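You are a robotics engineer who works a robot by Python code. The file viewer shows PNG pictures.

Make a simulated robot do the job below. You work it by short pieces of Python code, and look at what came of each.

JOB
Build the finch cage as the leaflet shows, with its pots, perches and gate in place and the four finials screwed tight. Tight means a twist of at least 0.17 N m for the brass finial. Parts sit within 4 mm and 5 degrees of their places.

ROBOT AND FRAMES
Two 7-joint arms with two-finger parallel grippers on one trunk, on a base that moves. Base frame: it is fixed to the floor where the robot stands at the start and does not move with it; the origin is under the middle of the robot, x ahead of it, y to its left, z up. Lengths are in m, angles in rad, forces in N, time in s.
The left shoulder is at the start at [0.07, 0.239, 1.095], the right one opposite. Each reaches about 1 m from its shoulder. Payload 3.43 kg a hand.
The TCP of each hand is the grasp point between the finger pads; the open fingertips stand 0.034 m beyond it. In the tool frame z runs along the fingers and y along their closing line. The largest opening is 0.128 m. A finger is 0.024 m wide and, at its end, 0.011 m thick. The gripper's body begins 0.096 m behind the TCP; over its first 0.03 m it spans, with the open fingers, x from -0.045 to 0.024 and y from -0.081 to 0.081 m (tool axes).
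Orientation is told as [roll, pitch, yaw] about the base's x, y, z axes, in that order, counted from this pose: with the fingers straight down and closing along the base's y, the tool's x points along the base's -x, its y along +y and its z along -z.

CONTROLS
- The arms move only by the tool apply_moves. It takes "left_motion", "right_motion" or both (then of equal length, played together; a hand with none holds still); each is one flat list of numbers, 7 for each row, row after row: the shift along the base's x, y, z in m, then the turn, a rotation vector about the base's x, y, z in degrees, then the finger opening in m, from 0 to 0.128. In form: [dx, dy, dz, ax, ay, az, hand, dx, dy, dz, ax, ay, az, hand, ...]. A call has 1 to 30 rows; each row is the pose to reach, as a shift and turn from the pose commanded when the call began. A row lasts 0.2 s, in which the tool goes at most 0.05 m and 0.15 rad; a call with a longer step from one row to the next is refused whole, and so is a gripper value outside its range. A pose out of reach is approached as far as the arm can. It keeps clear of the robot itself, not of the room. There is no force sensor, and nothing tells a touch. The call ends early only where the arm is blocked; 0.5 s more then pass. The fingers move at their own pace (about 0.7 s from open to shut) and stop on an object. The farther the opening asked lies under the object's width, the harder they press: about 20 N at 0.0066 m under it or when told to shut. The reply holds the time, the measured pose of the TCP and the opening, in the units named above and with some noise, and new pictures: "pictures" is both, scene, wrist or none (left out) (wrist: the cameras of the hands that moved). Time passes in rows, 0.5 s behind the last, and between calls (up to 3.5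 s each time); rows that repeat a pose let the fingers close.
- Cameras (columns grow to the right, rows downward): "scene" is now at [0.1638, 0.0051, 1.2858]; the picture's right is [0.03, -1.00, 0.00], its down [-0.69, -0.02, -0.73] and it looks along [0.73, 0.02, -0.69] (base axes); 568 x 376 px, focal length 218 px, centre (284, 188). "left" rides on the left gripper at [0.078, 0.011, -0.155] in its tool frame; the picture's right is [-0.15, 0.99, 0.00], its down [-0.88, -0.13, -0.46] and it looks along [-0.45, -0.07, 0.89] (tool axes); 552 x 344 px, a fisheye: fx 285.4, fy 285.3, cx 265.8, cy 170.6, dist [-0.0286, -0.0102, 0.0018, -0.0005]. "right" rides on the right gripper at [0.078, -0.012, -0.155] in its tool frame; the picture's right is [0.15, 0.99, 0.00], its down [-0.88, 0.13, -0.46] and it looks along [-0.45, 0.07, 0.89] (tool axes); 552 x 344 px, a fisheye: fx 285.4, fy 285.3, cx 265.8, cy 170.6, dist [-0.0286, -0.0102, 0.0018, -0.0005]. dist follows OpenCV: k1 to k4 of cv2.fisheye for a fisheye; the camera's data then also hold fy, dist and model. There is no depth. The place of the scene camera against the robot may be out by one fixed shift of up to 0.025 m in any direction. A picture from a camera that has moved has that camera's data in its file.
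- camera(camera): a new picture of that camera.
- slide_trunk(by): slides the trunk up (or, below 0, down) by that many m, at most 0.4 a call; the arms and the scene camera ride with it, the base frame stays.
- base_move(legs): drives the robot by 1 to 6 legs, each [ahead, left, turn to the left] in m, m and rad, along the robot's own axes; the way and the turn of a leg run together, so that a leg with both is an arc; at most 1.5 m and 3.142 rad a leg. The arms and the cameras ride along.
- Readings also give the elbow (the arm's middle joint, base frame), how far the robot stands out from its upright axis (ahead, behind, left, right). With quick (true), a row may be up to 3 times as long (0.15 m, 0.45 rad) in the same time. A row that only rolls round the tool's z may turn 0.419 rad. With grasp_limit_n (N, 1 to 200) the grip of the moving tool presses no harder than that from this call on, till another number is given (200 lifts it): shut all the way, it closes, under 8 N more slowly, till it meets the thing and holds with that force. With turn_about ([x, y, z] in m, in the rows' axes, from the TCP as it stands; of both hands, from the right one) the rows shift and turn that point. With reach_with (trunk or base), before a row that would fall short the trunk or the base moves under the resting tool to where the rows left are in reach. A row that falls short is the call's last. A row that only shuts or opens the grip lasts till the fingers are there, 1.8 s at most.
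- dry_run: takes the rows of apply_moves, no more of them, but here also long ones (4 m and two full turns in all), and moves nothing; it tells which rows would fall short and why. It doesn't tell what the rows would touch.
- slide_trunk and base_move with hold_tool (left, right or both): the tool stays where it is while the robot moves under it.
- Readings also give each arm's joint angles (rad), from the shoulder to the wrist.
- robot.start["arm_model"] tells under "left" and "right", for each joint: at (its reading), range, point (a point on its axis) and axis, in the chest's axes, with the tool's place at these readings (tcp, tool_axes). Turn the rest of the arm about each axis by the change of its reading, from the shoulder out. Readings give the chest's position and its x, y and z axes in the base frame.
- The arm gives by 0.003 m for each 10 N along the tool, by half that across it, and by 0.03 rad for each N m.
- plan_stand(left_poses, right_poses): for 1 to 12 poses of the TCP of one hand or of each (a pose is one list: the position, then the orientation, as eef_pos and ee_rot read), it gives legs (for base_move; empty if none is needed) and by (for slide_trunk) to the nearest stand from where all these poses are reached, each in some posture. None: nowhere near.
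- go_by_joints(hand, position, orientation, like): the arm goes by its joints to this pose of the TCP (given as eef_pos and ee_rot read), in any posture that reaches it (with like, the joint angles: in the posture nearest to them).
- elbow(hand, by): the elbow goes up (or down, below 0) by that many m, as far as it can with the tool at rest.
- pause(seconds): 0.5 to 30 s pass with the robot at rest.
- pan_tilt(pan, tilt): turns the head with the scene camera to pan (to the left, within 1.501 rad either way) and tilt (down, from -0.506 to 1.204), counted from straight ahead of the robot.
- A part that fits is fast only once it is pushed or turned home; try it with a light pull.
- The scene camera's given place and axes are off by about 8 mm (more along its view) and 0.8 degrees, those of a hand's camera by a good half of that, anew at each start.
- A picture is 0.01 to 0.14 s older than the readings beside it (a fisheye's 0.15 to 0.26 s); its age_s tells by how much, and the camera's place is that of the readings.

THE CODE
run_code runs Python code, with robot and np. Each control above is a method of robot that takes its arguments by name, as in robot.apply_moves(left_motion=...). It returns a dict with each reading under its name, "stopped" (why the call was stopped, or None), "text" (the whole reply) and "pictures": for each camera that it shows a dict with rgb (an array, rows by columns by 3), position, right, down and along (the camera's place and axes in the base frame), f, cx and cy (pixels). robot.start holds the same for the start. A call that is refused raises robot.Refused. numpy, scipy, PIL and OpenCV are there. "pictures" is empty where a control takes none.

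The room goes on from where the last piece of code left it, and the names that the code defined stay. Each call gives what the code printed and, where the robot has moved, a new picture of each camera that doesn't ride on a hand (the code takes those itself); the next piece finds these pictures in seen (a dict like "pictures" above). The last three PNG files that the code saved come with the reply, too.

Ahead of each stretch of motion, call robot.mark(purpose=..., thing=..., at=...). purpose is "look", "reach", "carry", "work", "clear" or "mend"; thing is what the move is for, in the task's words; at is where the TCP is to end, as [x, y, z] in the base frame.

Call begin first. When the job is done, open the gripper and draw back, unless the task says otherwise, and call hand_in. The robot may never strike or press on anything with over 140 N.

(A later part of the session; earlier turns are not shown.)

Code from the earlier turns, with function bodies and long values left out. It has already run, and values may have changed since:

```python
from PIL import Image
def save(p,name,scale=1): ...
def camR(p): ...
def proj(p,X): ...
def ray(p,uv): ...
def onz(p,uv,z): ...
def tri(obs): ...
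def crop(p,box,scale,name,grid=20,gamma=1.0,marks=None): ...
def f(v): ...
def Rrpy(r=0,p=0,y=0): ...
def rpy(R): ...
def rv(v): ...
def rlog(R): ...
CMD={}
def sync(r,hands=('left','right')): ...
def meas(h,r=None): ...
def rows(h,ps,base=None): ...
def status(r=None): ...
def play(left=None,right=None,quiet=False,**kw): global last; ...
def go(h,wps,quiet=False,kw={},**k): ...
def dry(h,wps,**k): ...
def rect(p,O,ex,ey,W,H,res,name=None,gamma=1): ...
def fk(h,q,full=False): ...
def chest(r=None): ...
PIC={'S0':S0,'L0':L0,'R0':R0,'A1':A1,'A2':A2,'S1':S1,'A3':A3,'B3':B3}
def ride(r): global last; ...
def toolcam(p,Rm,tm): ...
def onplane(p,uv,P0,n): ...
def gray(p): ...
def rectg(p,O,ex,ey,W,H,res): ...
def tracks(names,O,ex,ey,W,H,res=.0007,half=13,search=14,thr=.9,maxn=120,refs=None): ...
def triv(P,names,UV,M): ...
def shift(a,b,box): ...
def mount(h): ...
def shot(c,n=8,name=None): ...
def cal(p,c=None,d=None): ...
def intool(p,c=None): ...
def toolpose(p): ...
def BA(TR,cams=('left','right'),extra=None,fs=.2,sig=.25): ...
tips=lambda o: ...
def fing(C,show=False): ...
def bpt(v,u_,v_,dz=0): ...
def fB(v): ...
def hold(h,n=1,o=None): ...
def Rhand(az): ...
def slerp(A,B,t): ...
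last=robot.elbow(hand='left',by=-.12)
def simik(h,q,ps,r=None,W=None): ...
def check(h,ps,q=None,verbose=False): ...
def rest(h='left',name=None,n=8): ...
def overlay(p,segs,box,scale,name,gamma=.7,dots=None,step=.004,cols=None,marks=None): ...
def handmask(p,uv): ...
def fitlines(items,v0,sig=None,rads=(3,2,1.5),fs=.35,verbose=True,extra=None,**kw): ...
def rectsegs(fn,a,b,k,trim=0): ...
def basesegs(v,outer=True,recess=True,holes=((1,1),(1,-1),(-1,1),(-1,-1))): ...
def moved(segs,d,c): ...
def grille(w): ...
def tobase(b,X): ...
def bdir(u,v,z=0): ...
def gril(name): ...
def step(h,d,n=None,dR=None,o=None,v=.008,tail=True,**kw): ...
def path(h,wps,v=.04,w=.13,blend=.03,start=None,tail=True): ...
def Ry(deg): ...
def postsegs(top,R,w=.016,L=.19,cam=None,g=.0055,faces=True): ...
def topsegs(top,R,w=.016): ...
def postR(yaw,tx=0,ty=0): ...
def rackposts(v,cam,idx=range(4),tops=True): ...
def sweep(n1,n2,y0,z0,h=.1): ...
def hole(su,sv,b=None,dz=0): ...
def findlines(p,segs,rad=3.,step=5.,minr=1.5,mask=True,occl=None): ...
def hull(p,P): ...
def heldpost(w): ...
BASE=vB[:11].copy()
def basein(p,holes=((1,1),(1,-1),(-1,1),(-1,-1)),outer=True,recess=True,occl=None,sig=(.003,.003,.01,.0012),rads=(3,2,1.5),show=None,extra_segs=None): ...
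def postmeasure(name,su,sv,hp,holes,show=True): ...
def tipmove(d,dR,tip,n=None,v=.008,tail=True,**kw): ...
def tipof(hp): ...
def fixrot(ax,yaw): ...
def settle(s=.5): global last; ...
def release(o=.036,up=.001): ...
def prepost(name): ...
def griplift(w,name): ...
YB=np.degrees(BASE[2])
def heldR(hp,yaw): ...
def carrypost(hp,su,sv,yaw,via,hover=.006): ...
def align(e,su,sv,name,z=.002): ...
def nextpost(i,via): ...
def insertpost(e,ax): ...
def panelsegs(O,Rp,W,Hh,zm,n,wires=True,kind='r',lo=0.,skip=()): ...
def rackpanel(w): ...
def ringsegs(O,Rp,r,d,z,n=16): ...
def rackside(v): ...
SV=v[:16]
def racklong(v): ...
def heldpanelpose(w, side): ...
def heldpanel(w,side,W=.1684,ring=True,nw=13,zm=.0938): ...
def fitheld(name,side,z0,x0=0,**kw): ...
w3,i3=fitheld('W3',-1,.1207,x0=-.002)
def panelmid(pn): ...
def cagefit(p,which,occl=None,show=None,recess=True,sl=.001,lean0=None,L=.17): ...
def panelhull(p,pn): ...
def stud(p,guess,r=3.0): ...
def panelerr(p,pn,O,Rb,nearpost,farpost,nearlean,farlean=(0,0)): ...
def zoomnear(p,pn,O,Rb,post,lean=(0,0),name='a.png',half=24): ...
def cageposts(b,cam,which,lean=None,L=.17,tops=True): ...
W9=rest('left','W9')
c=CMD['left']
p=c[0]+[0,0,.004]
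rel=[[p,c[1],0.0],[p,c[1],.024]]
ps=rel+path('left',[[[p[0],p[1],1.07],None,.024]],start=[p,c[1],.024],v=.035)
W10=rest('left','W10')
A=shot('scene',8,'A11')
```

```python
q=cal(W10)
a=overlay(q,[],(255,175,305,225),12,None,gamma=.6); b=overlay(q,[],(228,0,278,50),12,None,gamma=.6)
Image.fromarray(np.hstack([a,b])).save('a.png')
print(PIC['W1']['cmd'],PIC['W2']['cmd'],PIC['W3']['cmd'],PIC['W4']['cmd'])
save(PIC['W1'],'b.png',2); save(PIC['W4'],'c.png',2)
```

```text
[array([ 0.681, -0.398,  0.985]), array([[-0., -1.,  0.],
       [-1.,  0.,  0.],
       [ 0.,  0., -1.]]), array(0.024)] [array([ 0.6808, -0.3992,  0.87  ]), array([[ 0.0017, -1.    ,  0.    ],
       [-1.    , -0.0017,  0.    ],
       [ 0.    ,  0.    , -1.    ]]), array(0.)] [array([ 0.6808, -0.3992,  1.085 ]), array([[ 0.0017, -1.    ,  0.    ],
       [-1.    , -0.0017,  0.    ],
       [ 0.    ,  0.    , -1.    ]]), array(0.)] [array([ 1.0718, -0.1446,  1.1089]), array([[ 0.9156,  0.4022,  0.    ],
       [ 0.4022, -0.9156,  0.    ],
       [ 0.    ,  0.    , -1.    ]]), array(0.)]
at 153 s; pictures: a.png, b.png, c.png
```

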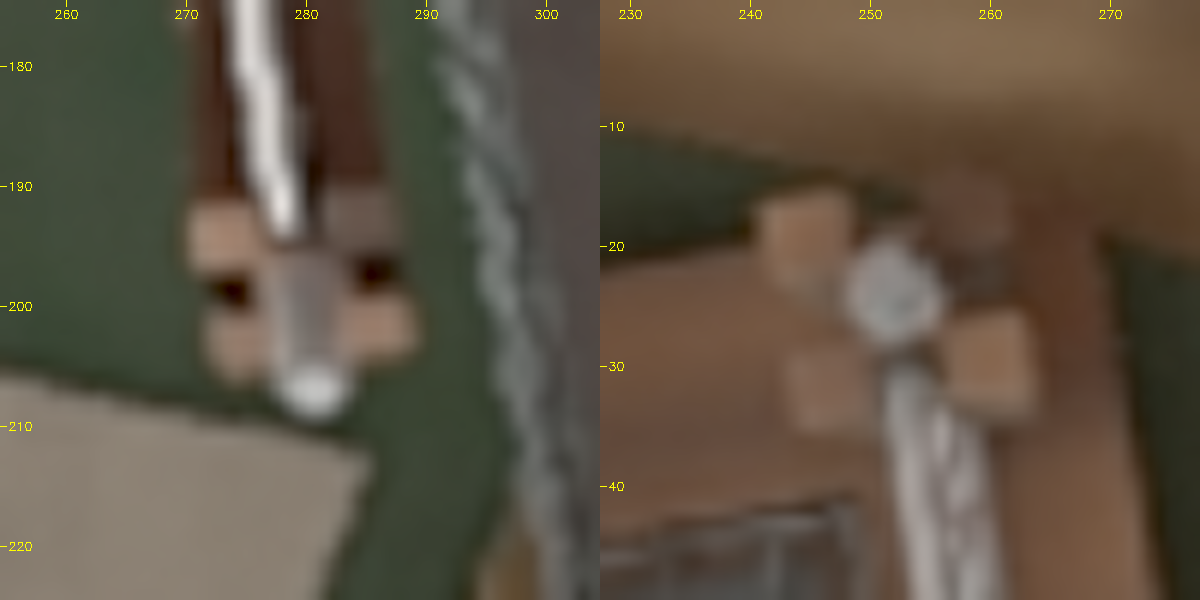

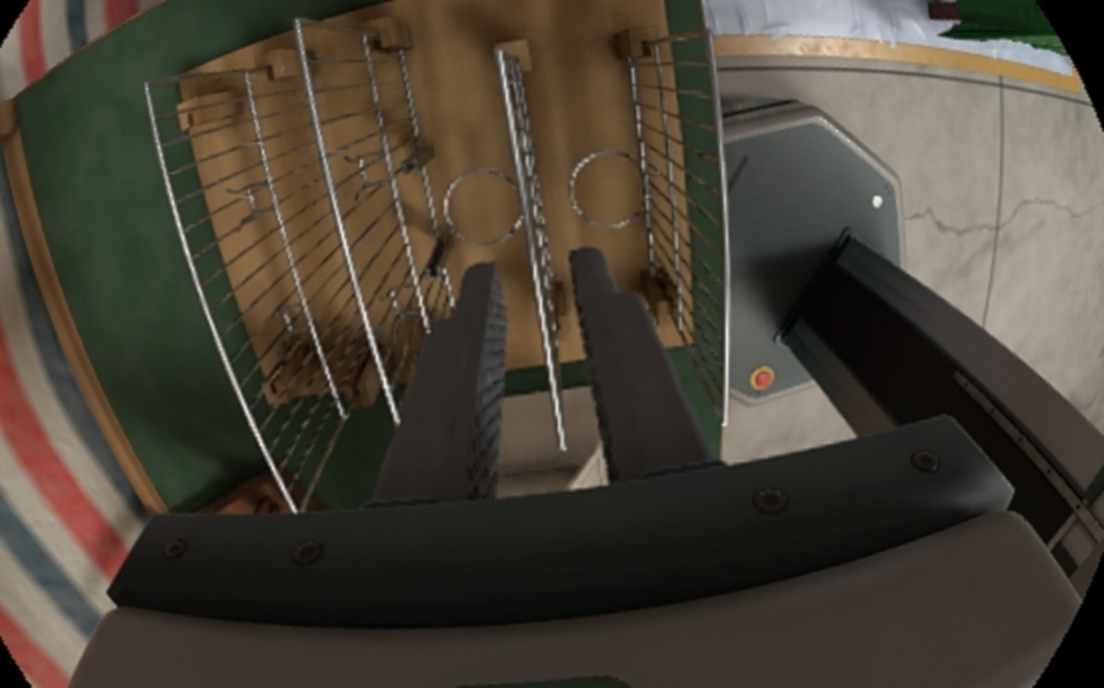

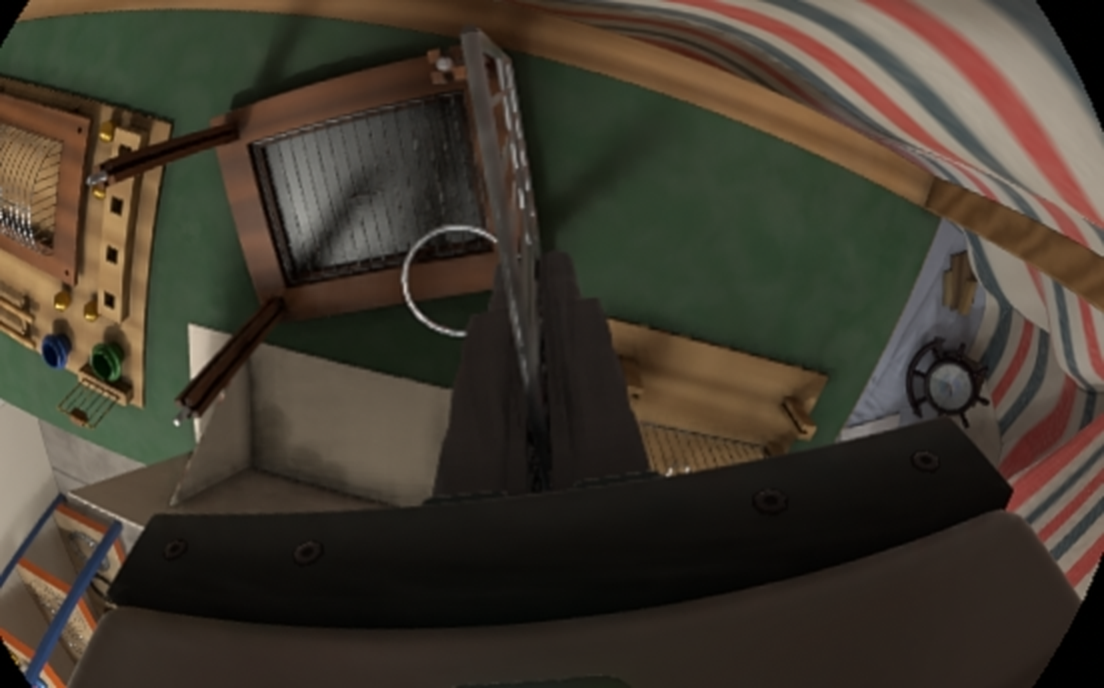

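```python
robot.mark(purpose='reach',thing='left side panel',at=[0.6068,-0.398,0.87])
ps=path('left',[((.84,-.32,1.06),Ry(135),.024),((.63,-.392,1.02),Ry(92),.024),((.6075,-.398,.985),Ry(90),.024)],v=.042,blend=.04)
check('left',ps)
play(left=ps,quiet=True); settle()
X1=rest('left','X1'); q=cal(X1)
def fn(w):
    O,Rp=rackpanel(w); return panelsegs(O,Rp,SV[0],SV[1],SV[2],13,lo=.07,wires=False)+ringsegs(O,Rp,SV[3],SV[4],SV[5])
w,sd,d=fitlines([(q,fn)],SV[6:11],[.002,.002,.0005,.005,.01],mask=True)
print(np.round(w,4),np.round(sd,4))
overlay(q,fn(w),(190,0,330,260),4,'a.png',dots=d[0])
save(X1,'b.png',2)
```

```text
check left: rows 19 shelf gap elbow 0.095 fore 0.066 leaflet gap 0.135 elbow z 1.206..1.250 miss 0.0000 joint margin [1.32 0.59 1.05 0.52 1.27 0.27 1.51] end q [ 1.52  0.19 -1.52  1.99 -1.59  1.63  0.85] elbow [ 0.836 -0.153  1.206]
settled [ 0.6084 -0.3956  0.9855] err mm [0.9 2.4 0.5] deg [-0.29 -0.29  0.13] t 158.3
rest left [ 0.6079 -0.3958  0.9859] err mm [0.4 2.2 0.9] deg [-0.36 -0.22  0.16]
n [101] med [0.42]
[ 0.6057 -0.397   0.7494 -0.0021  0.005 ] [0.0002 0.0003 0.0005 0.0011 0.0012]
at 158 s; pictures: scene, a.png, b.png
```

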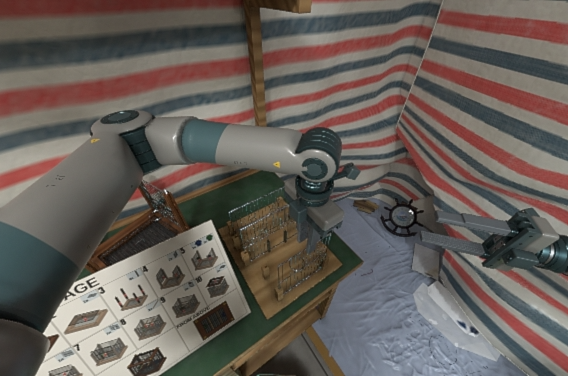

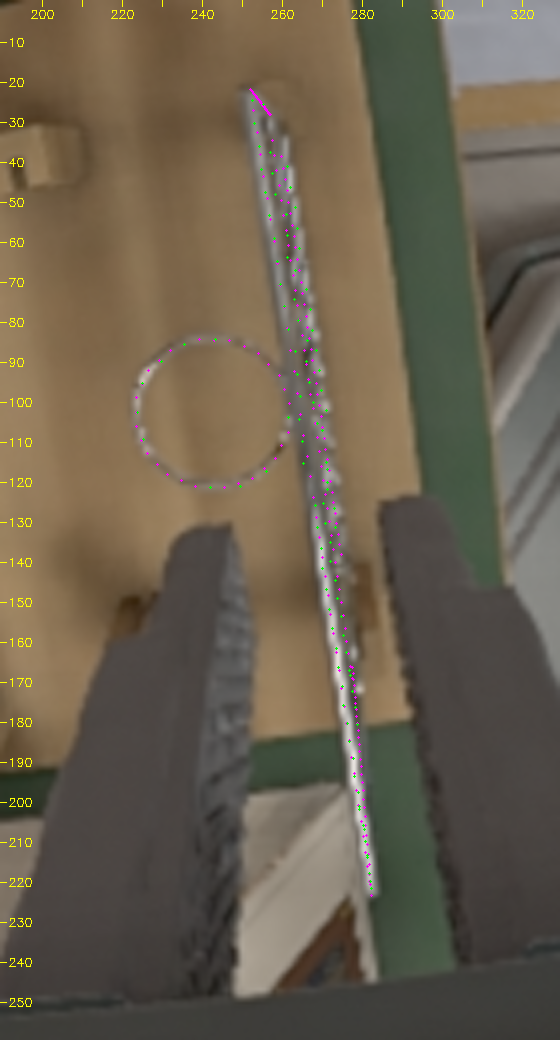

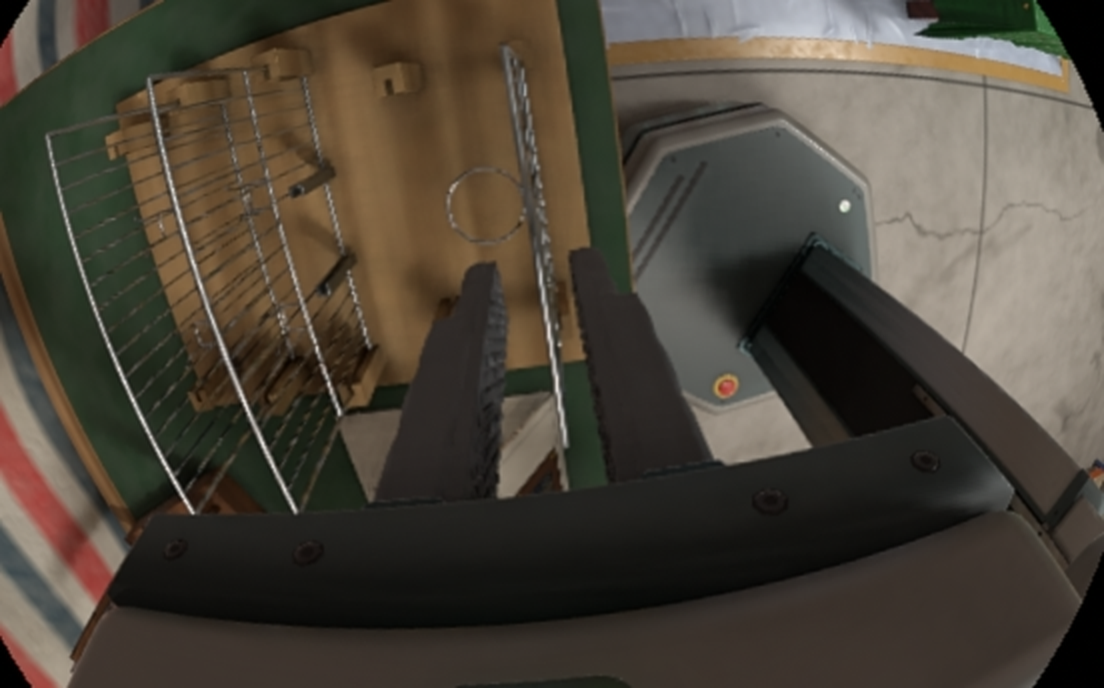

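```python
G=np.array([.6064,-.3985,.87]); Rg=rv(np.radians([.15,.15,-.1]))@Ry(90)
ps=path('left',[(G,Rg,.02)],v=.035)+[[G,Rg,0.]]*3
check('left',ps); play(left=ps,quiet=True); settle()
X2=rest('left','X2'); print(last['left_opening'])
w2,i2=fitheld('X2',-1,.1215)
Image.fromarray(i2).save('a.png')
```

```text
check left: rows 9 shelf gap elbow 0.153 fore 0.156 leaflet gap 0.059 elbow z 1.136..1.197 miss 0.0000 joint margin [1.48 0.59 0.9  0.52 1.04 0.4  2.15] end q [ 1.35  0.19 -1.67  1.94 -1.82  1.52  0.81] elbow [ 0.827 -0.147  1.136]
settled [ 0.6068 -0.3957  0.871 ] err mm [0.4 2.8 1. ] deg [-0.26  0.02  0.28] t 161.1
rest left [ 0.6059 -0.396   0.8717] err mm [-0.5  2.5  1.7] deg [-0.22 -0.02  0.19]
0.0027
n [101] med [0.16]
X2 panel in hand mm/mrad [  0.84   0.45 121.77   0.53  -0.24  -0.06] sd [0.45 0.1  0.44 0.49 4.73 1.21]
at 161 s; pictures: scene, a.png
```

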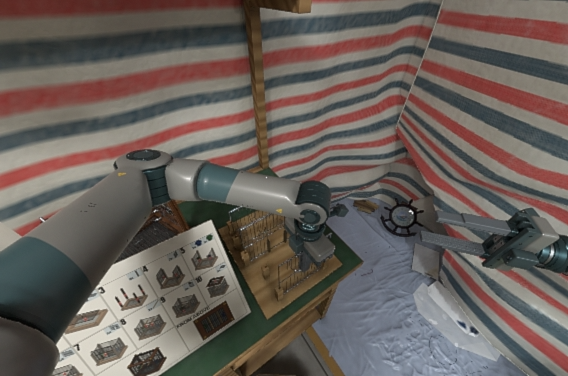

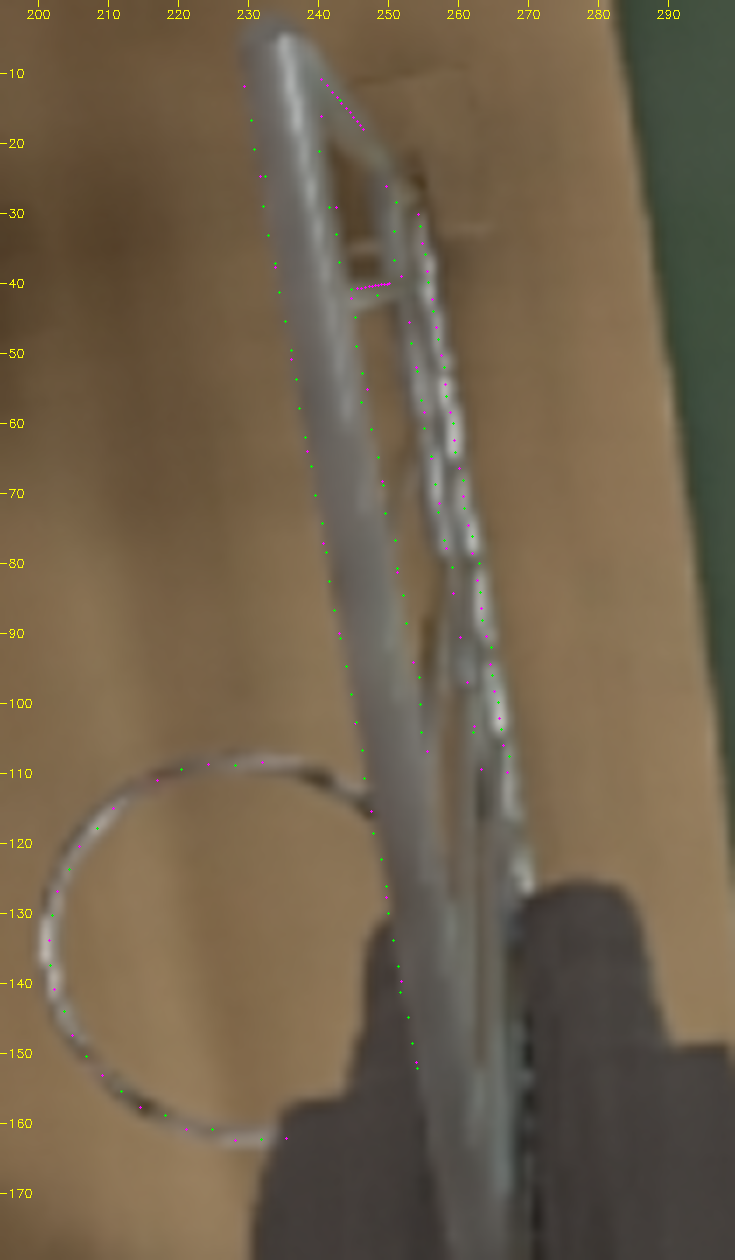

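```python
print(np.round(w3*1000,2))
PN={'near':np.array([.0008+.08375,.0004,.1218]),'W':.1675}
c=CMD['left']; Rp_=Ry(YB); M=bpt(BASE,0,.12); T=M-Rp_@panelmid(PN); T[2]=1.111
H=T+bdir(0,-.022)
robot.mark(purpose='carry',thing='left side panel',at=[float(T[0]),float(T[1]),.897])
ps=path('left',[(c[0]+[0,0,.09],c[1]),(c[0]+[0,0,.215],c[1]),((.85,-.375,1.10),Ry(58)),((.995,-.23,1.114),Ry(30)),((1.0,-.03,1.114),Rp_),(H,Rp_)],v=.04,blend=.03)
o=check('left',ps)
# clearance of the panel's lower edge
for p_,R_,_ in ps:
    a=p_+R_@PN['near']; b=p_+R_@(PN['near']-[PN['W'],0,0]); print(np.round(a,3),np.round(b,3))
```

```text
[ -1.83   0.41 120.54  -0.01   1.58   0.23]
check left: rows 28 shelf gap elbow 0.079 fore 0.021 leaflet gap 0.074 elbow z 1.148..1.270 miss 0.0000 joint margin [1.32 0.59 0.92 0.52 1.08 0.13 1.32] end q [ 1.62  1.43 -1.3   1.84 -1.47  1.88 -1.68] elbow [0.778 0.343 1.247]
[ 0.606 -0.483  0.769] [ 0.606 -0.315  0.77 ]
[ 0.606 -0.483  0.808] [ 0.606 -0.315  0.809]
[ 0.606 -0.483  0.847] [ 0.606 -0.315  0.847]
[ 0.606 -0.483  0.886] [ 0.606 -0.315  0.886]
[ 0.606 -0.483  0.925] [ 0.606 -0.315  0.925]
[ 0.614 -0.482  0.955] [ 0.614 -0.314  0.956]
[ 0.637 -0.479  0.965] [ 0.652 -0.312  0.966]
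[ 0.668 -0.474  0.968] [ 0.698 -0.309  0.968]
[ 0.7   -0.469  0.97 ] [ 0.744 -0.307  0.97 ]
[ 0.731 -0.463  0.973] [ 0.789 -0.306  0.973]
[ 0.763 -0.456  0.975] [ 0.835 -0.305  0.975]
[ 0.794 -0.447  0.977] [ 0.879 -0.302  0.977]
[ 0.819 -0.424  0.98 ] [ 0.917 -0.288  0.98 ]
[ 0.841 -0.392  0.983] [ 0.95  -0.266  0.983]
[ 0.862 -0.36   0.985] [ 0.983 -0.244  0.985]
[ 0.885 -0.326  0.988] [ 1.016 -0.222  0.988]
[ 0.907 -0.292  0.991] [ 1.047 -0.201  0.991]
[ 0.92  -0.255  0.992] [ 1.066 -0.173  0.992]
[ 0.922 -0.216  0.992] [ 1.069 -0.136  0.992]
[ 0.922 -0.175  0.992] [ 1.071 -0.099  0.992]
[ 0.922 -0.135  0.992] [ 1.073 -0.062  0.992]
[ 0.922 -0.094  0.992] [ 1.074 -0.025  0.992]
[ 0.919 -0.055  0.992] [1.072 0.012 0.992]
[ 0.91  -0.017  0.991] [1.063 0.05  0.991]
[0.9  0.02 0.99] [1.053 0.088 0.99 ]
[0.894 0.041 0.989] [1.047 0.108 0.989]
[0.892 0.048 0.989] [1.045 0.116 0.989]
[0.892 0.049 0.989] [1.045 0.116 0.989]
at 161 s; pictures: none, as the robot has not moved
```

```python
ps=path('left',[(c[0]+[0,0,.09],c[1]),(c[0]+[0,0,.215],c[1]),((.85,-.375,1.10),Ry(58)),((.99,-.23,1.112),Ry(30)),((.995,-.03,1.112),Rp_),(H,Rp_)],v=.04,blend=.03)
play(left=ps); settle()
X3=rest('left','X3'); save(X3,'b.png',2)
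w3b,i3=fitheld('X3',-1,.1215)
ims=[]
for nm,pn in (('W4',[.0803,.0003,.1215]),('X3',PN['near'])):
    t=intool(PIC[nm]); pn=np.array(pn)
    S=[(pn,pn-[0,0,.1868]),(pn,pn-[.03,0,0]),(pn-[0,0,.1868],pn-[.03,0,.1868]),(pn-[0,0,.0938],pn-[.03,0,.0938])]
    ims.append(overlay(t,S,(222,0,272,70),12,None,gamma=.7,step=.002))
Image.fromarray(np.hstack(ims)).save('a.png')
```

```text
left pos [0.9703 0.0841 1.1111] rpy [-0.006  0.006  0.415] open 0.0027 | err mm [1.  1.5 0.1] deg [-0.5  0.2  0.1]
   q [1.667, 1.44, -1.347, 1.843, -1.464, 1.868, -1.681] elbow [0.7794, 0.3514, 1.2457]
right pos [ 0.4316 -0.6167  1.0485] rpy [-1.569 -0.003  2.267] open 0.0593 | err mm [ 1.6  3.3 -1.5] deg [ 0.1  0.2 -0.1]
   q [0.269, 1.559, -0.789, 1.997, 0.145, 0.923, -0.595] elbow [-0.0422, -0.6956, 1.2063]
t 167.5 chest [0.2685, -0.0972, 1.2285] base [0.2664, -0.0969, -0.623] stopped None
settled [0.9679 0.0856 1.1101] err mm [-1.4  3.  -0.9] deg [-0.45  0.18  0.06] t 168.0
rest left [0.9692 0.0843 1.108 ] err mm [-0.1  1.7 -3. ] deg [-0.42  0.17  0.1 ]
n [95] med [0.18]
X3 panel in hand mm/mrad [  1.04   0.15 121.98   1.22  -5.62  -0.24] sd [0.46 0.09 0.44 0.51 5.09 1.31]
at 168 s; pictures: scene, b.png, a.png
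```

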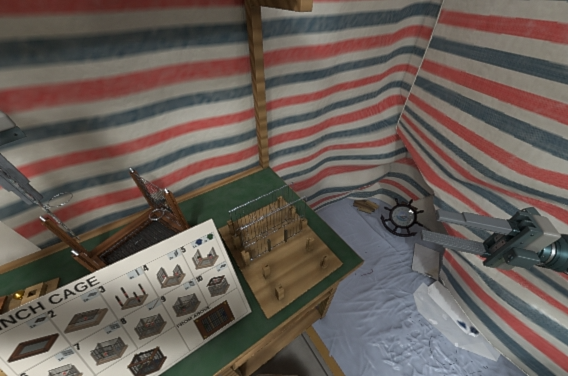

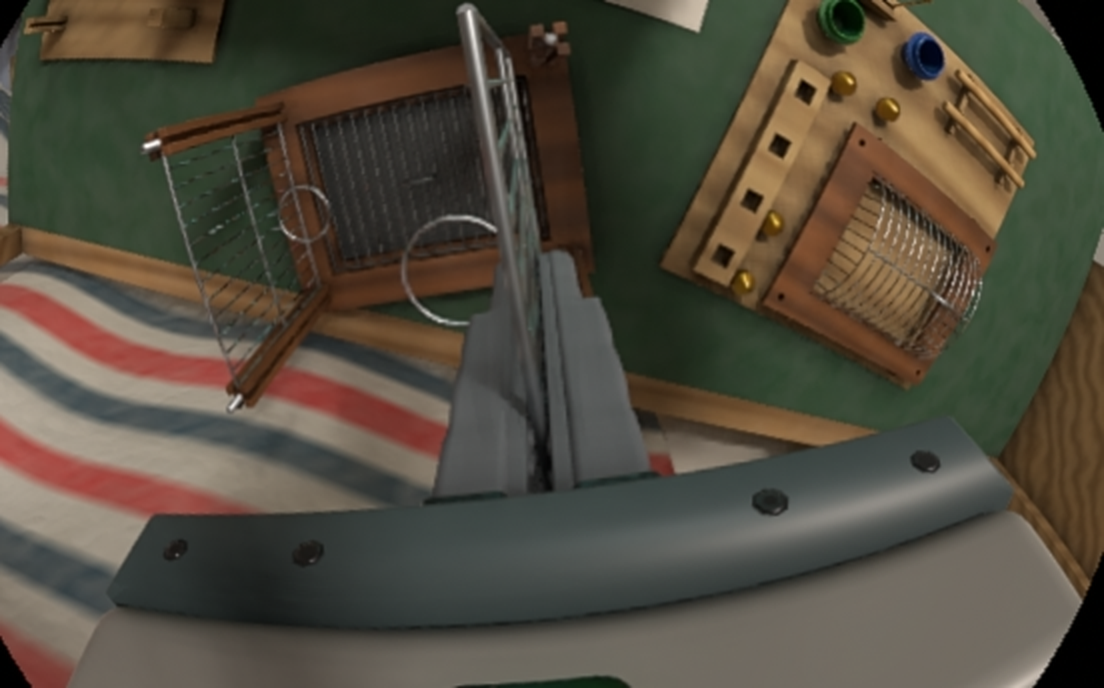

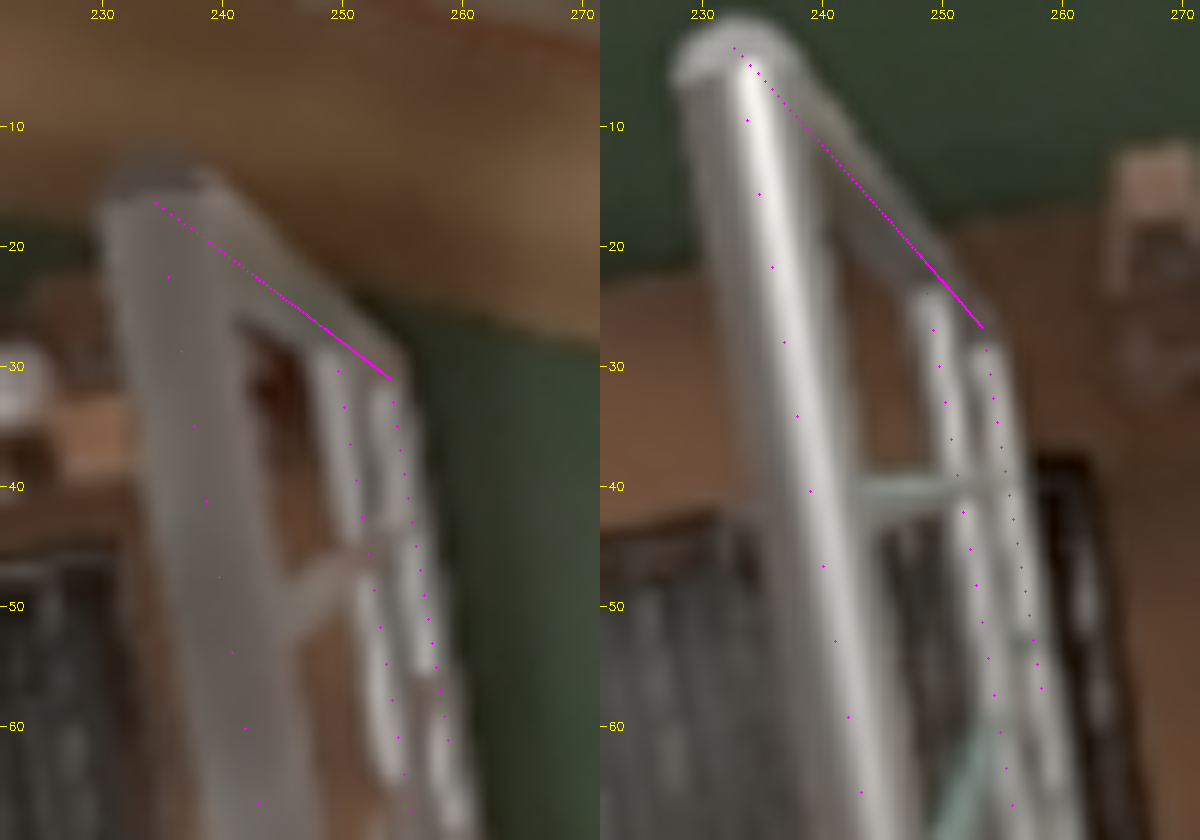

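```python
PN={'near':np.array([.0843,.0002,.1219]),'W':.1675}
O,Rb,ln=cagefit(X3,[(-1,1),(-1,-1),(1,-1)],occl=[panelhull(X3,PN)],show=((60,0,320,215),4,'b.png'))
en,ef,yaw,up=panelerr(X3,PN,O,Rb,(-1,1),(1,1),ln[0])
zoomnear(X3,PN,O,Rb,(-1,1),ln[0],'a.png')
```

```text
n [267] med [0.17]
base d [ 0.03 -0.13  0.08 -0.96] tilt [-0.1  0.8] leans mm {(-1, 1): array([0.63, 0.62]), (-1, -1): array([ 0.59, -0.53]), (1, -1): array([ 0.52, -0.32])} sd [0.36 0.33 0.31 0.65 0.44 0.56]
near corner err mm [ -0.13 -21.83  24.18] far [  0.5  -21.18  23.35] yaw deg 0.22 lean deg [0.28 0.33]
at 168 s; pictures: b.png, a.png
```

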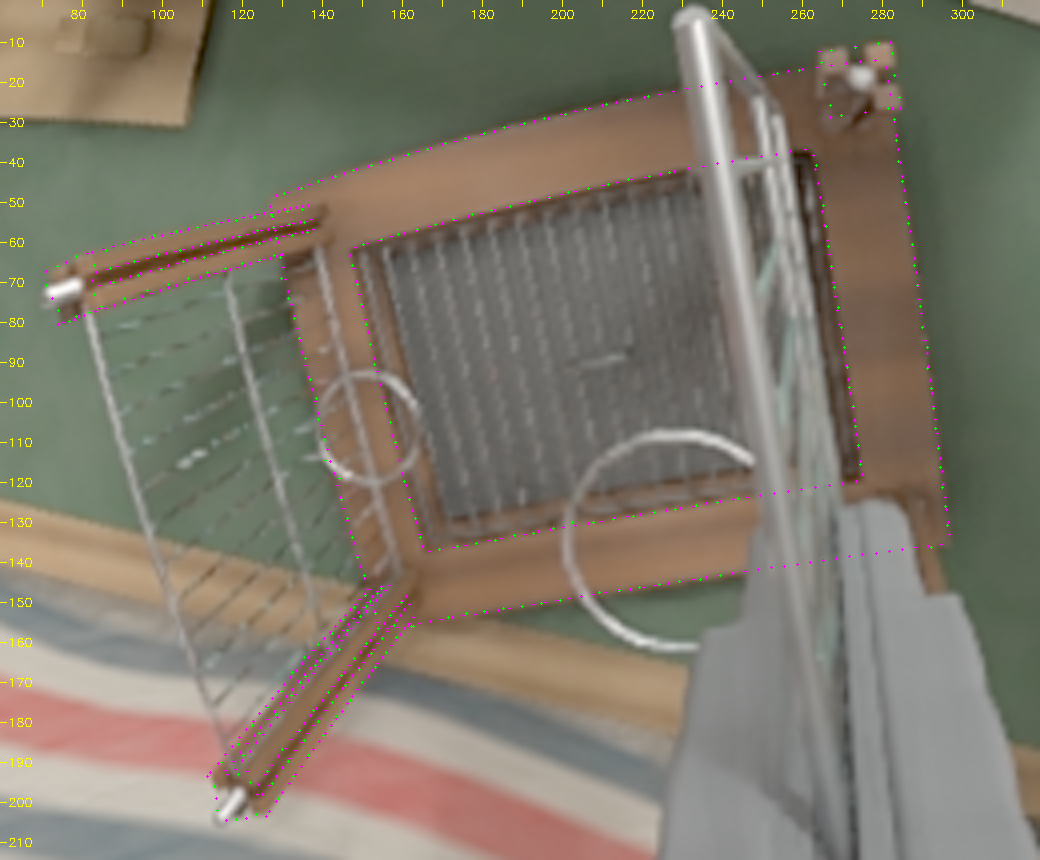

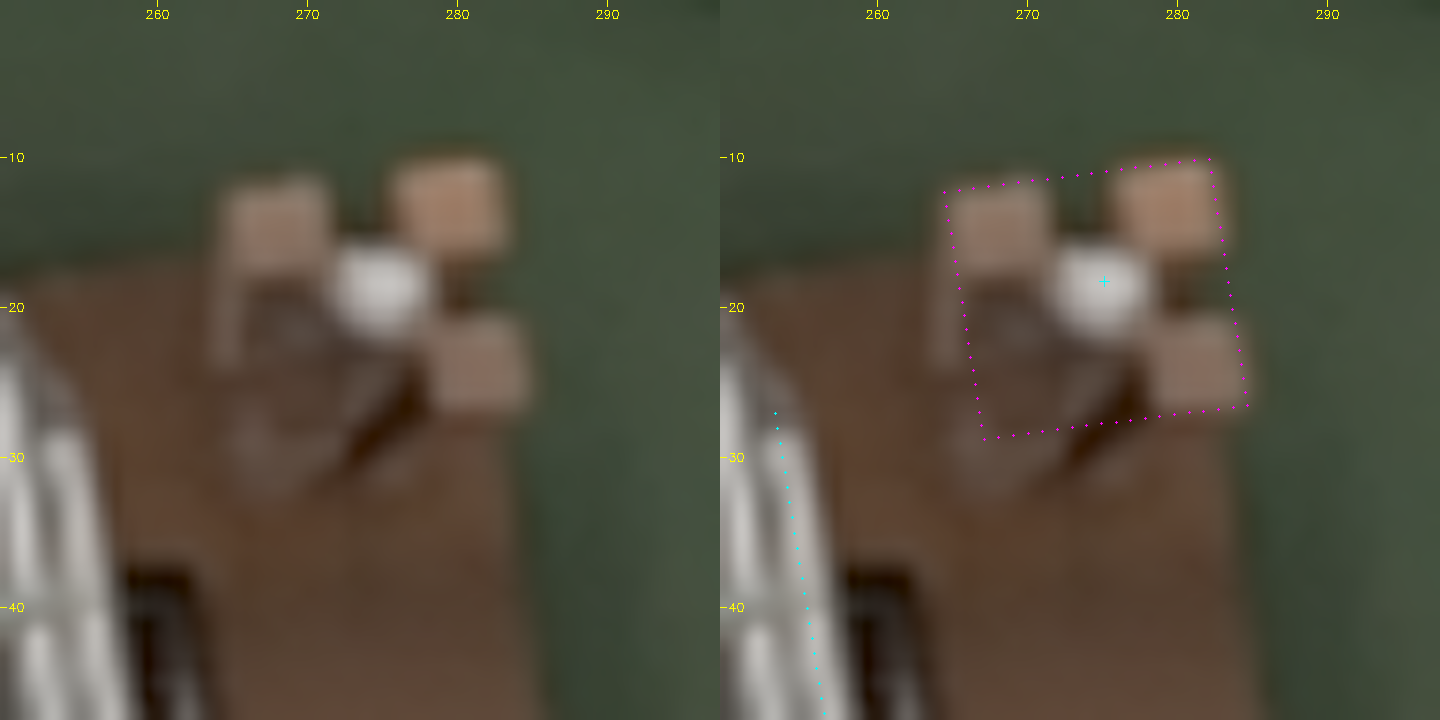

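```python
O_,Rb_,l_=cagefit(W10,[(1,1),(-1,1),(1,-1),(-1,-1)])
O_,Rb_,l_=cagefit(PIC['W4'],[(1,1),(-1,1)],occl=[panelhull(PIC['W4'],{'near':np.array([.0803,.0003,.1215])})])
for nm in ['Q9','Q10','Q11','Q12','Q13','Q14']: print(nm,PIC[nm]['tcp'],np.round(np.degrees(rpy(PIC[nm]['Rt'])),1))
for nm in ['W5','W6','W7','W8']: print(nm,PIC[nm]['cmd'][0],PIC[nm]['tcp'])
```

```text
n [311] med [0.18]
base d [-0.41 -0.19 -0.03  0.16] tilt [-0.6 -0.4] leans mm {(1, 1): array([-0.68, -0.45]), (-1, 1): array([-0.27, -0.48]), (1, -1): array([-1.02,  0.07]), (-1, -1): array([-0.35,  0.37])} sd [0.3  0.48 0.5  0.62 0.33 0.32 0.37 0.31]
n [227] med [0.18]
base d [ 1.71  0.43 -0.01  1.3 ] tilt [ 0.3 -0.2] leans mm {(1, 1): array([-0.72, -0.48]), (-1, 1): array([-0.71,  0.35])} sd [0.34 0.56 0.49 0.55]
Q9 [1.0422 0.1377 0.9601] [ -0.3   0.1 113.6]
Q10 [0.8277 0.3048 0.9571] [-0.2  0.1 82.2]
Q11 [0.8266 0.3054 1.0125] [-0.1  0.  82.2]
Q12 [0.8795 0.0652 0.9912] [ -0.3   0.3 114. ]
Q13 [0.877  0.0659 0.9873] [ -0.3   0.3 114. ]
Q14 [0.8769 0.0656 0.9597] [ -0.2  -0.2 113.8]
W5 [ 1.0593 -0.1146  1.0911] [ 1.0597 -0.1121  1.0924]
W6 [ 1.0586 -0.1173  1.0881] [ 1.0614 -0.1148  1.0885]
W7 [ 1.0581 -0.1173  1.0791] [ 1.0578 -0.1162  1.0792]
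W8 [ 1.0591 -0.1165  0.9011] [ 1.0578 -0.1149  0.9008]
at 168 s; pictures: none, as the robot has not moved
```

```python
mid=panelmid(PN)
dR=bdir(up[1],-up[0],-yaw)
e=(en+ef)/2
c=CMD['left']; Tm=c[0]+c[1]@mid; R1=rv(dR)@c[1]
d1=bdir(-e[0]-.0002,-e[1],0)
ps=path('left',[(Tm+d1+[0,0,-.005]-R1@mid,R1),(Tm+d1+[0,0,-e[2]+.0035]-R1@mid,R1)],v=.012,blend=.004)
play(left=ps,quiet=True); settle()
X4=rest('left','X4')
O,Rb,l4=cagefit(X4,[(-1,1),(-1,-1),(1,-1)],occl=[panelhull(X4,PN)],lean0=ln,sl=.0005)
en,ef,yaw,up=panelerr(X4,PN,O,Rb,(-1,1),(1,1),l4[0],(-.0004,-.0002))
zoomnear(X4,PN,O,Rb,(-1,1),l4[0],'a.png')
```

```text
settled [0.9606 0.1032 1.0919] err mm [0.5 1.9 1.2] deg [-0.34  0.1   0.23] t 170.2
rest left [0.9599 0.1027 1.0919] err mm [-0.2  1.5  1.1] deg [-0.28  0.05  0.32]
n [244] med [0.14]
base d [-0.92  0.34  0.03  1.23] tilt [ 0.3 -0.4] leans mm {(-1, 1): array([0.54, 0.56]), (-1, -1): array([ 0.66, -0.45]), (1, -1): array([ 0.39, -0.22])} sd [0.32 0.31 0.26 0.45 0.36 0.42]
near corner err mm [ 0.04 -1.11  5.17] far [ 0.98 -0.21  5.44] yaw deg 0.31 lean deg [-0.09 -0.09]
at 170 s; pictures: scene, a.png
```

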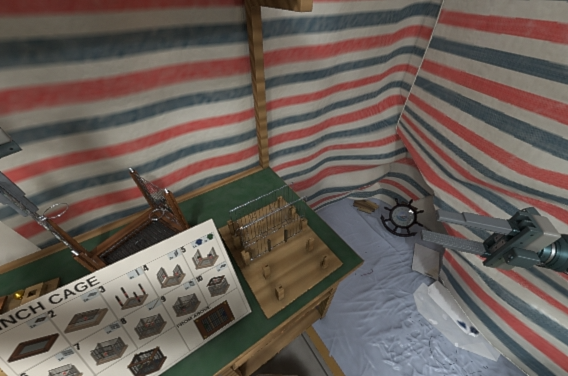

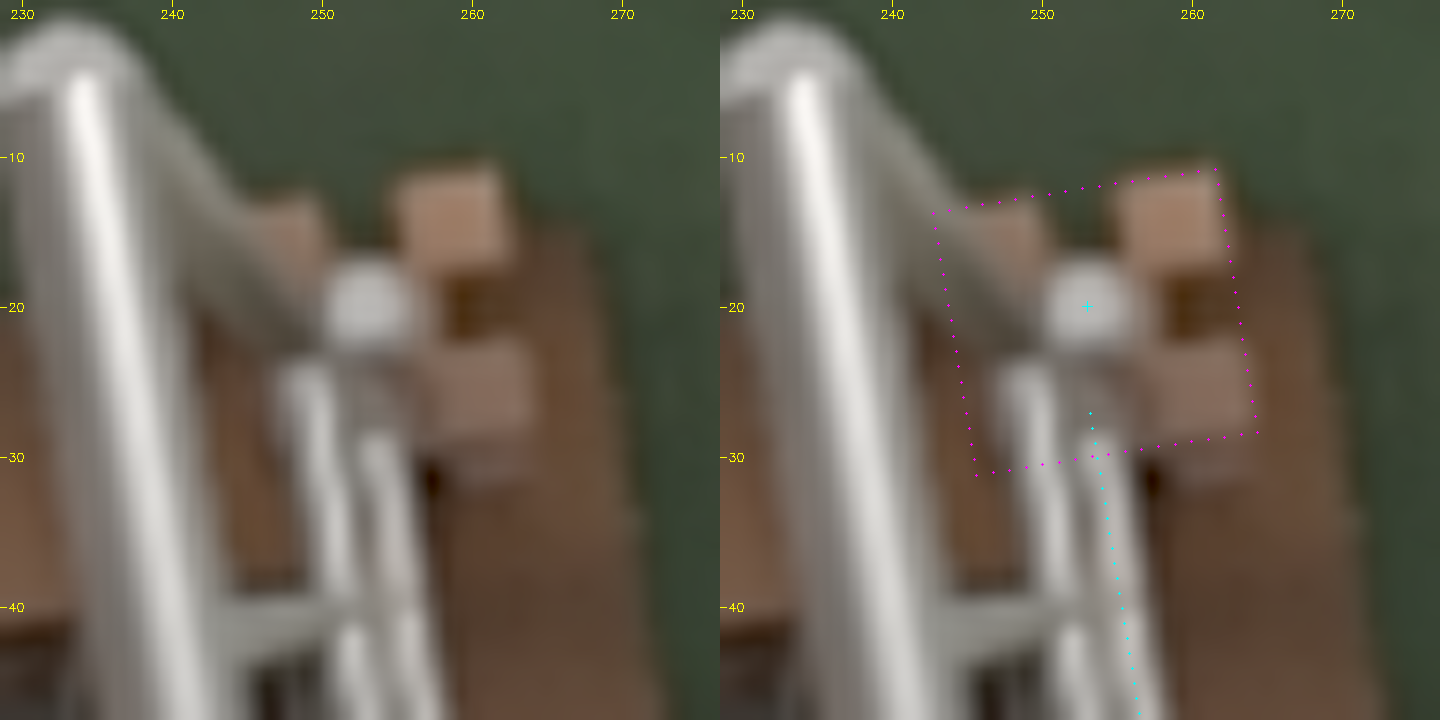

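```python
tipmove(bdir(-.0004,.0008,-.0027),[0,0,-np.radians(.3)],mid,n=1); settle()
X5=rest('left','X5')
O,Rb,l5=cagefit(X5,[(-1,1),(-1,-1),(1,-1)],occl=[panelhull(X5,PN)],lean0=l4,sl=.0005)
en,ef,yaw,up=panelerr(X5,PN,O,Rb,(-1,1),(1,1),l5[0],(-.0004,-.0002))
zoomnear(X5,PN,O,Rb,(-1,1),l5[0],'a.png')
```

```text
move -> [0.9604 0.102  1.0888] err mm [1.  0.2 0.8] deg [-0.42  0.13  0.19] open 0.0027 t 170.7
settled [0.9603 0.1021 1.0887] err mm [0.9 0.3 0.7] deg [-0.42  0.13  0.19] t 171.2
rest left [0.9607 0.1037 1.0881] err mm [1.3 1.9 0.1] deg [-0.3   0.17  0.15]
n [259] med [0.16]
base d [-0.42  1.21  0.09  0.11] tilt [0.1 0. ] leans mm {(-1, 1): array([0.68, 0.53]), (-1, -1): array([ 0.66, -0.43]), (1, -1): array([ 0.27, -0.06])} sd [0.32 0.29 0.25 0.45 0.36 0.43]
near corner err mm [ 0.22 -0.21  2.69] far [ 1.3  -0.9   2.73] yaw deg -0.23 lean deg [-0.01 -0.12]
at 171 s; pictures: scene, a.png
```

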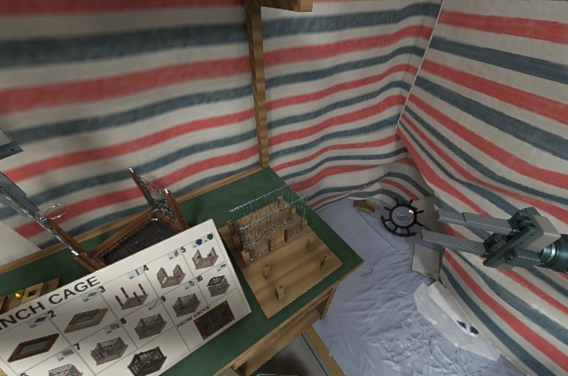

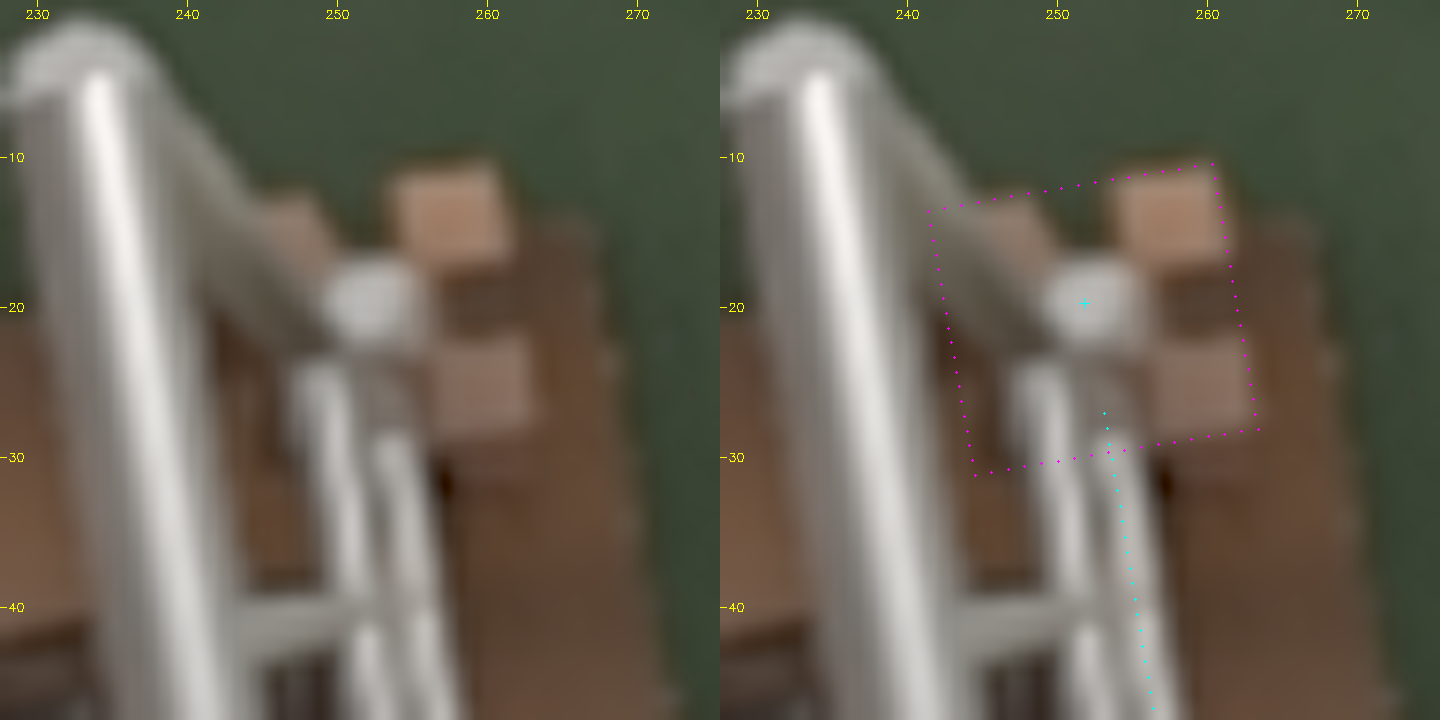

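```python
robot.mark(purpose='carry',thing='left side panel',at=[.96,.102,.897])
c=CMD['left']; Tm=c[0]+c[1]@mid; R1=rv([0,0,np.radians(.12)])@c[1]; d1=bdir(-.0006,.0003,0)
ps=[[Tm+d1+[0,0,z]-R1@mid,R1,0.] for z in (-.001,-.0045,-.008,-.0082)]
play(left=ps,quiet=True); settle()
X6=rest('left','X6')
O,Rb,l6=cagefit(X6,[(-1,1),(-1,-1),(1,-1)],occl=[panelhull(X6,PN)],lean0=l5,sl=.0005)
en,ef,yaw,up=panelerr(X6,PN,O,Rb,(-1,1),(1,1),l6[0],(-.0004,-.0002))
zoomnear(X6,PN,O,Rb,(-1,1),l6[0],'a.png')
w_,i_=fitheld('X6',-1,.1219,.001)
```

```text
settled [0.9598 0.1016 1.08  ] err mm [ 1.1 -0.3  0.2] deg [-0.42  0.13  0.07] t 172.8
rest left [0.9612 0.1019 1.0791] err mm [ 2.5  0.1 -0.8] deg [-0.23  0.14 -0.02]
n [261] med [0.15]
base d [1.28 0.24 0.06 0.14] tilt [ 0.2 -0.7] leans mm {(-1, 1): array([0.47, 0.46]), (-1, -1): array([ 0.69, -0.1 ]), (1, -1): array([ 0.11, -0.06])} sd [0.32 0.29 0.25 0.43 0.35 0.4 ]
near corner err mm [-1.11 -0.26 -6.43] far [-0.25 -1.06 -6.39] yaw deg -0.27 lean deg [-0.02 -0.18]
n [100] med [0.17]
X6 panel in hand mm/mrad [  0.89   0.22 122.1    0.88  -6.7   -0.38] sd [0.45 0.09 0.44 0.5  5.31 1.23]
at 173 s; pictures: scene, a.png
```

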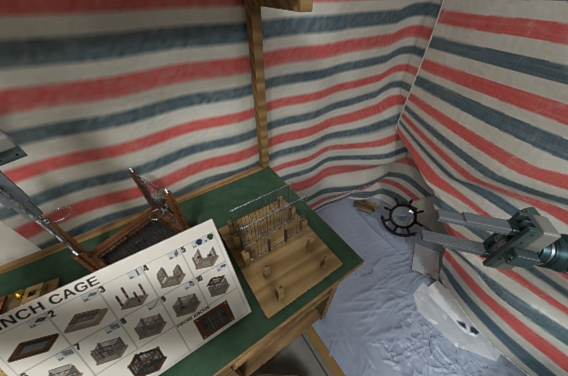

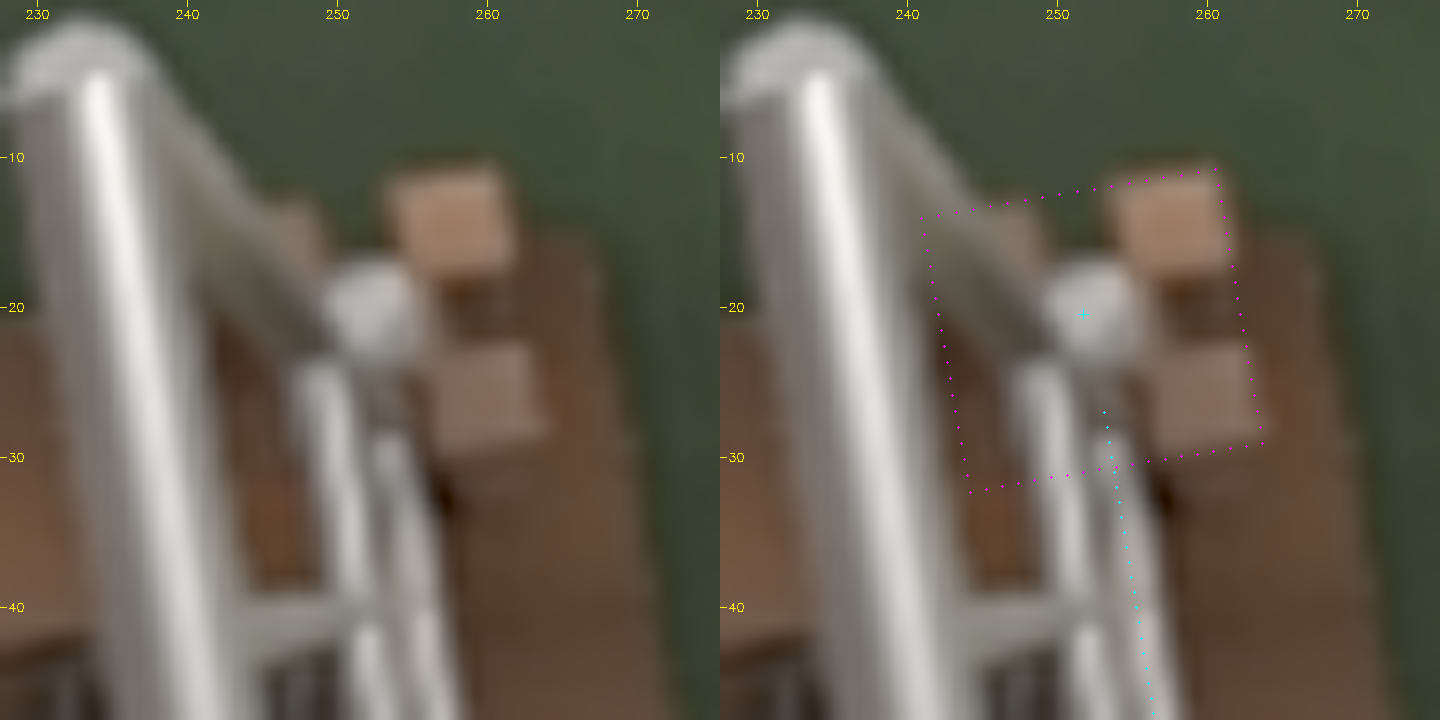

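```python
c=CMD['left']; xy=c[0][:2]+bdir(.0004,.0003)[:2]
ok=True
for z,v in ((1.02,.02),(.902,.028)):
    go('left',[(np.r_[xy,z],None,0.)],quiet=True,v=v)
    p,R=meas('left'); err=(p-CMD['left'][0])*1000; print(z,np.round(err,1),np.round(np.degrees(rlog(R@CMD['left'][1].T)),2))
    if err[2]>3.5: ok=False; break
if ok:
    robot.mark(purpose='work',thing='left side panel',at=[float(xy[0]),float(xy[1]),.896])
    step('left',[0,0,-.0095],n=2)
X7=rest('left','X7'); save(X7,'a.png',2); w_,i_=fitheld('X7',-1,.1219,.001)
```

```text
1.02 [-0.5 -0.1  0.7] [-0.31  0.17  0.07]
0.902 [-0.6  2.   1.3] [-0.45  0.05  0.07]
step -> [0.9587 0.1024 0.8974] err mm [-0.3  0.1  4.9] deg [-0.38  0.33  0.13] open 0.0027 elbow [0.7608, 0.3669, 1.216] t 176.8
rest left [0.9589 0.1034 0.8968] err mm [-0.1  1.1  4.3] deg [-0.39  0.36  0.13]
n [83] med [0.15]
X7 panel in hand mm/mrad [  1.66   0.39 121.47   7.14   4.94  -0.57] sd [0.43 0.11 0.53 0.59 3.88 1.18]
at 177 s; pictures: scene, a.png
```

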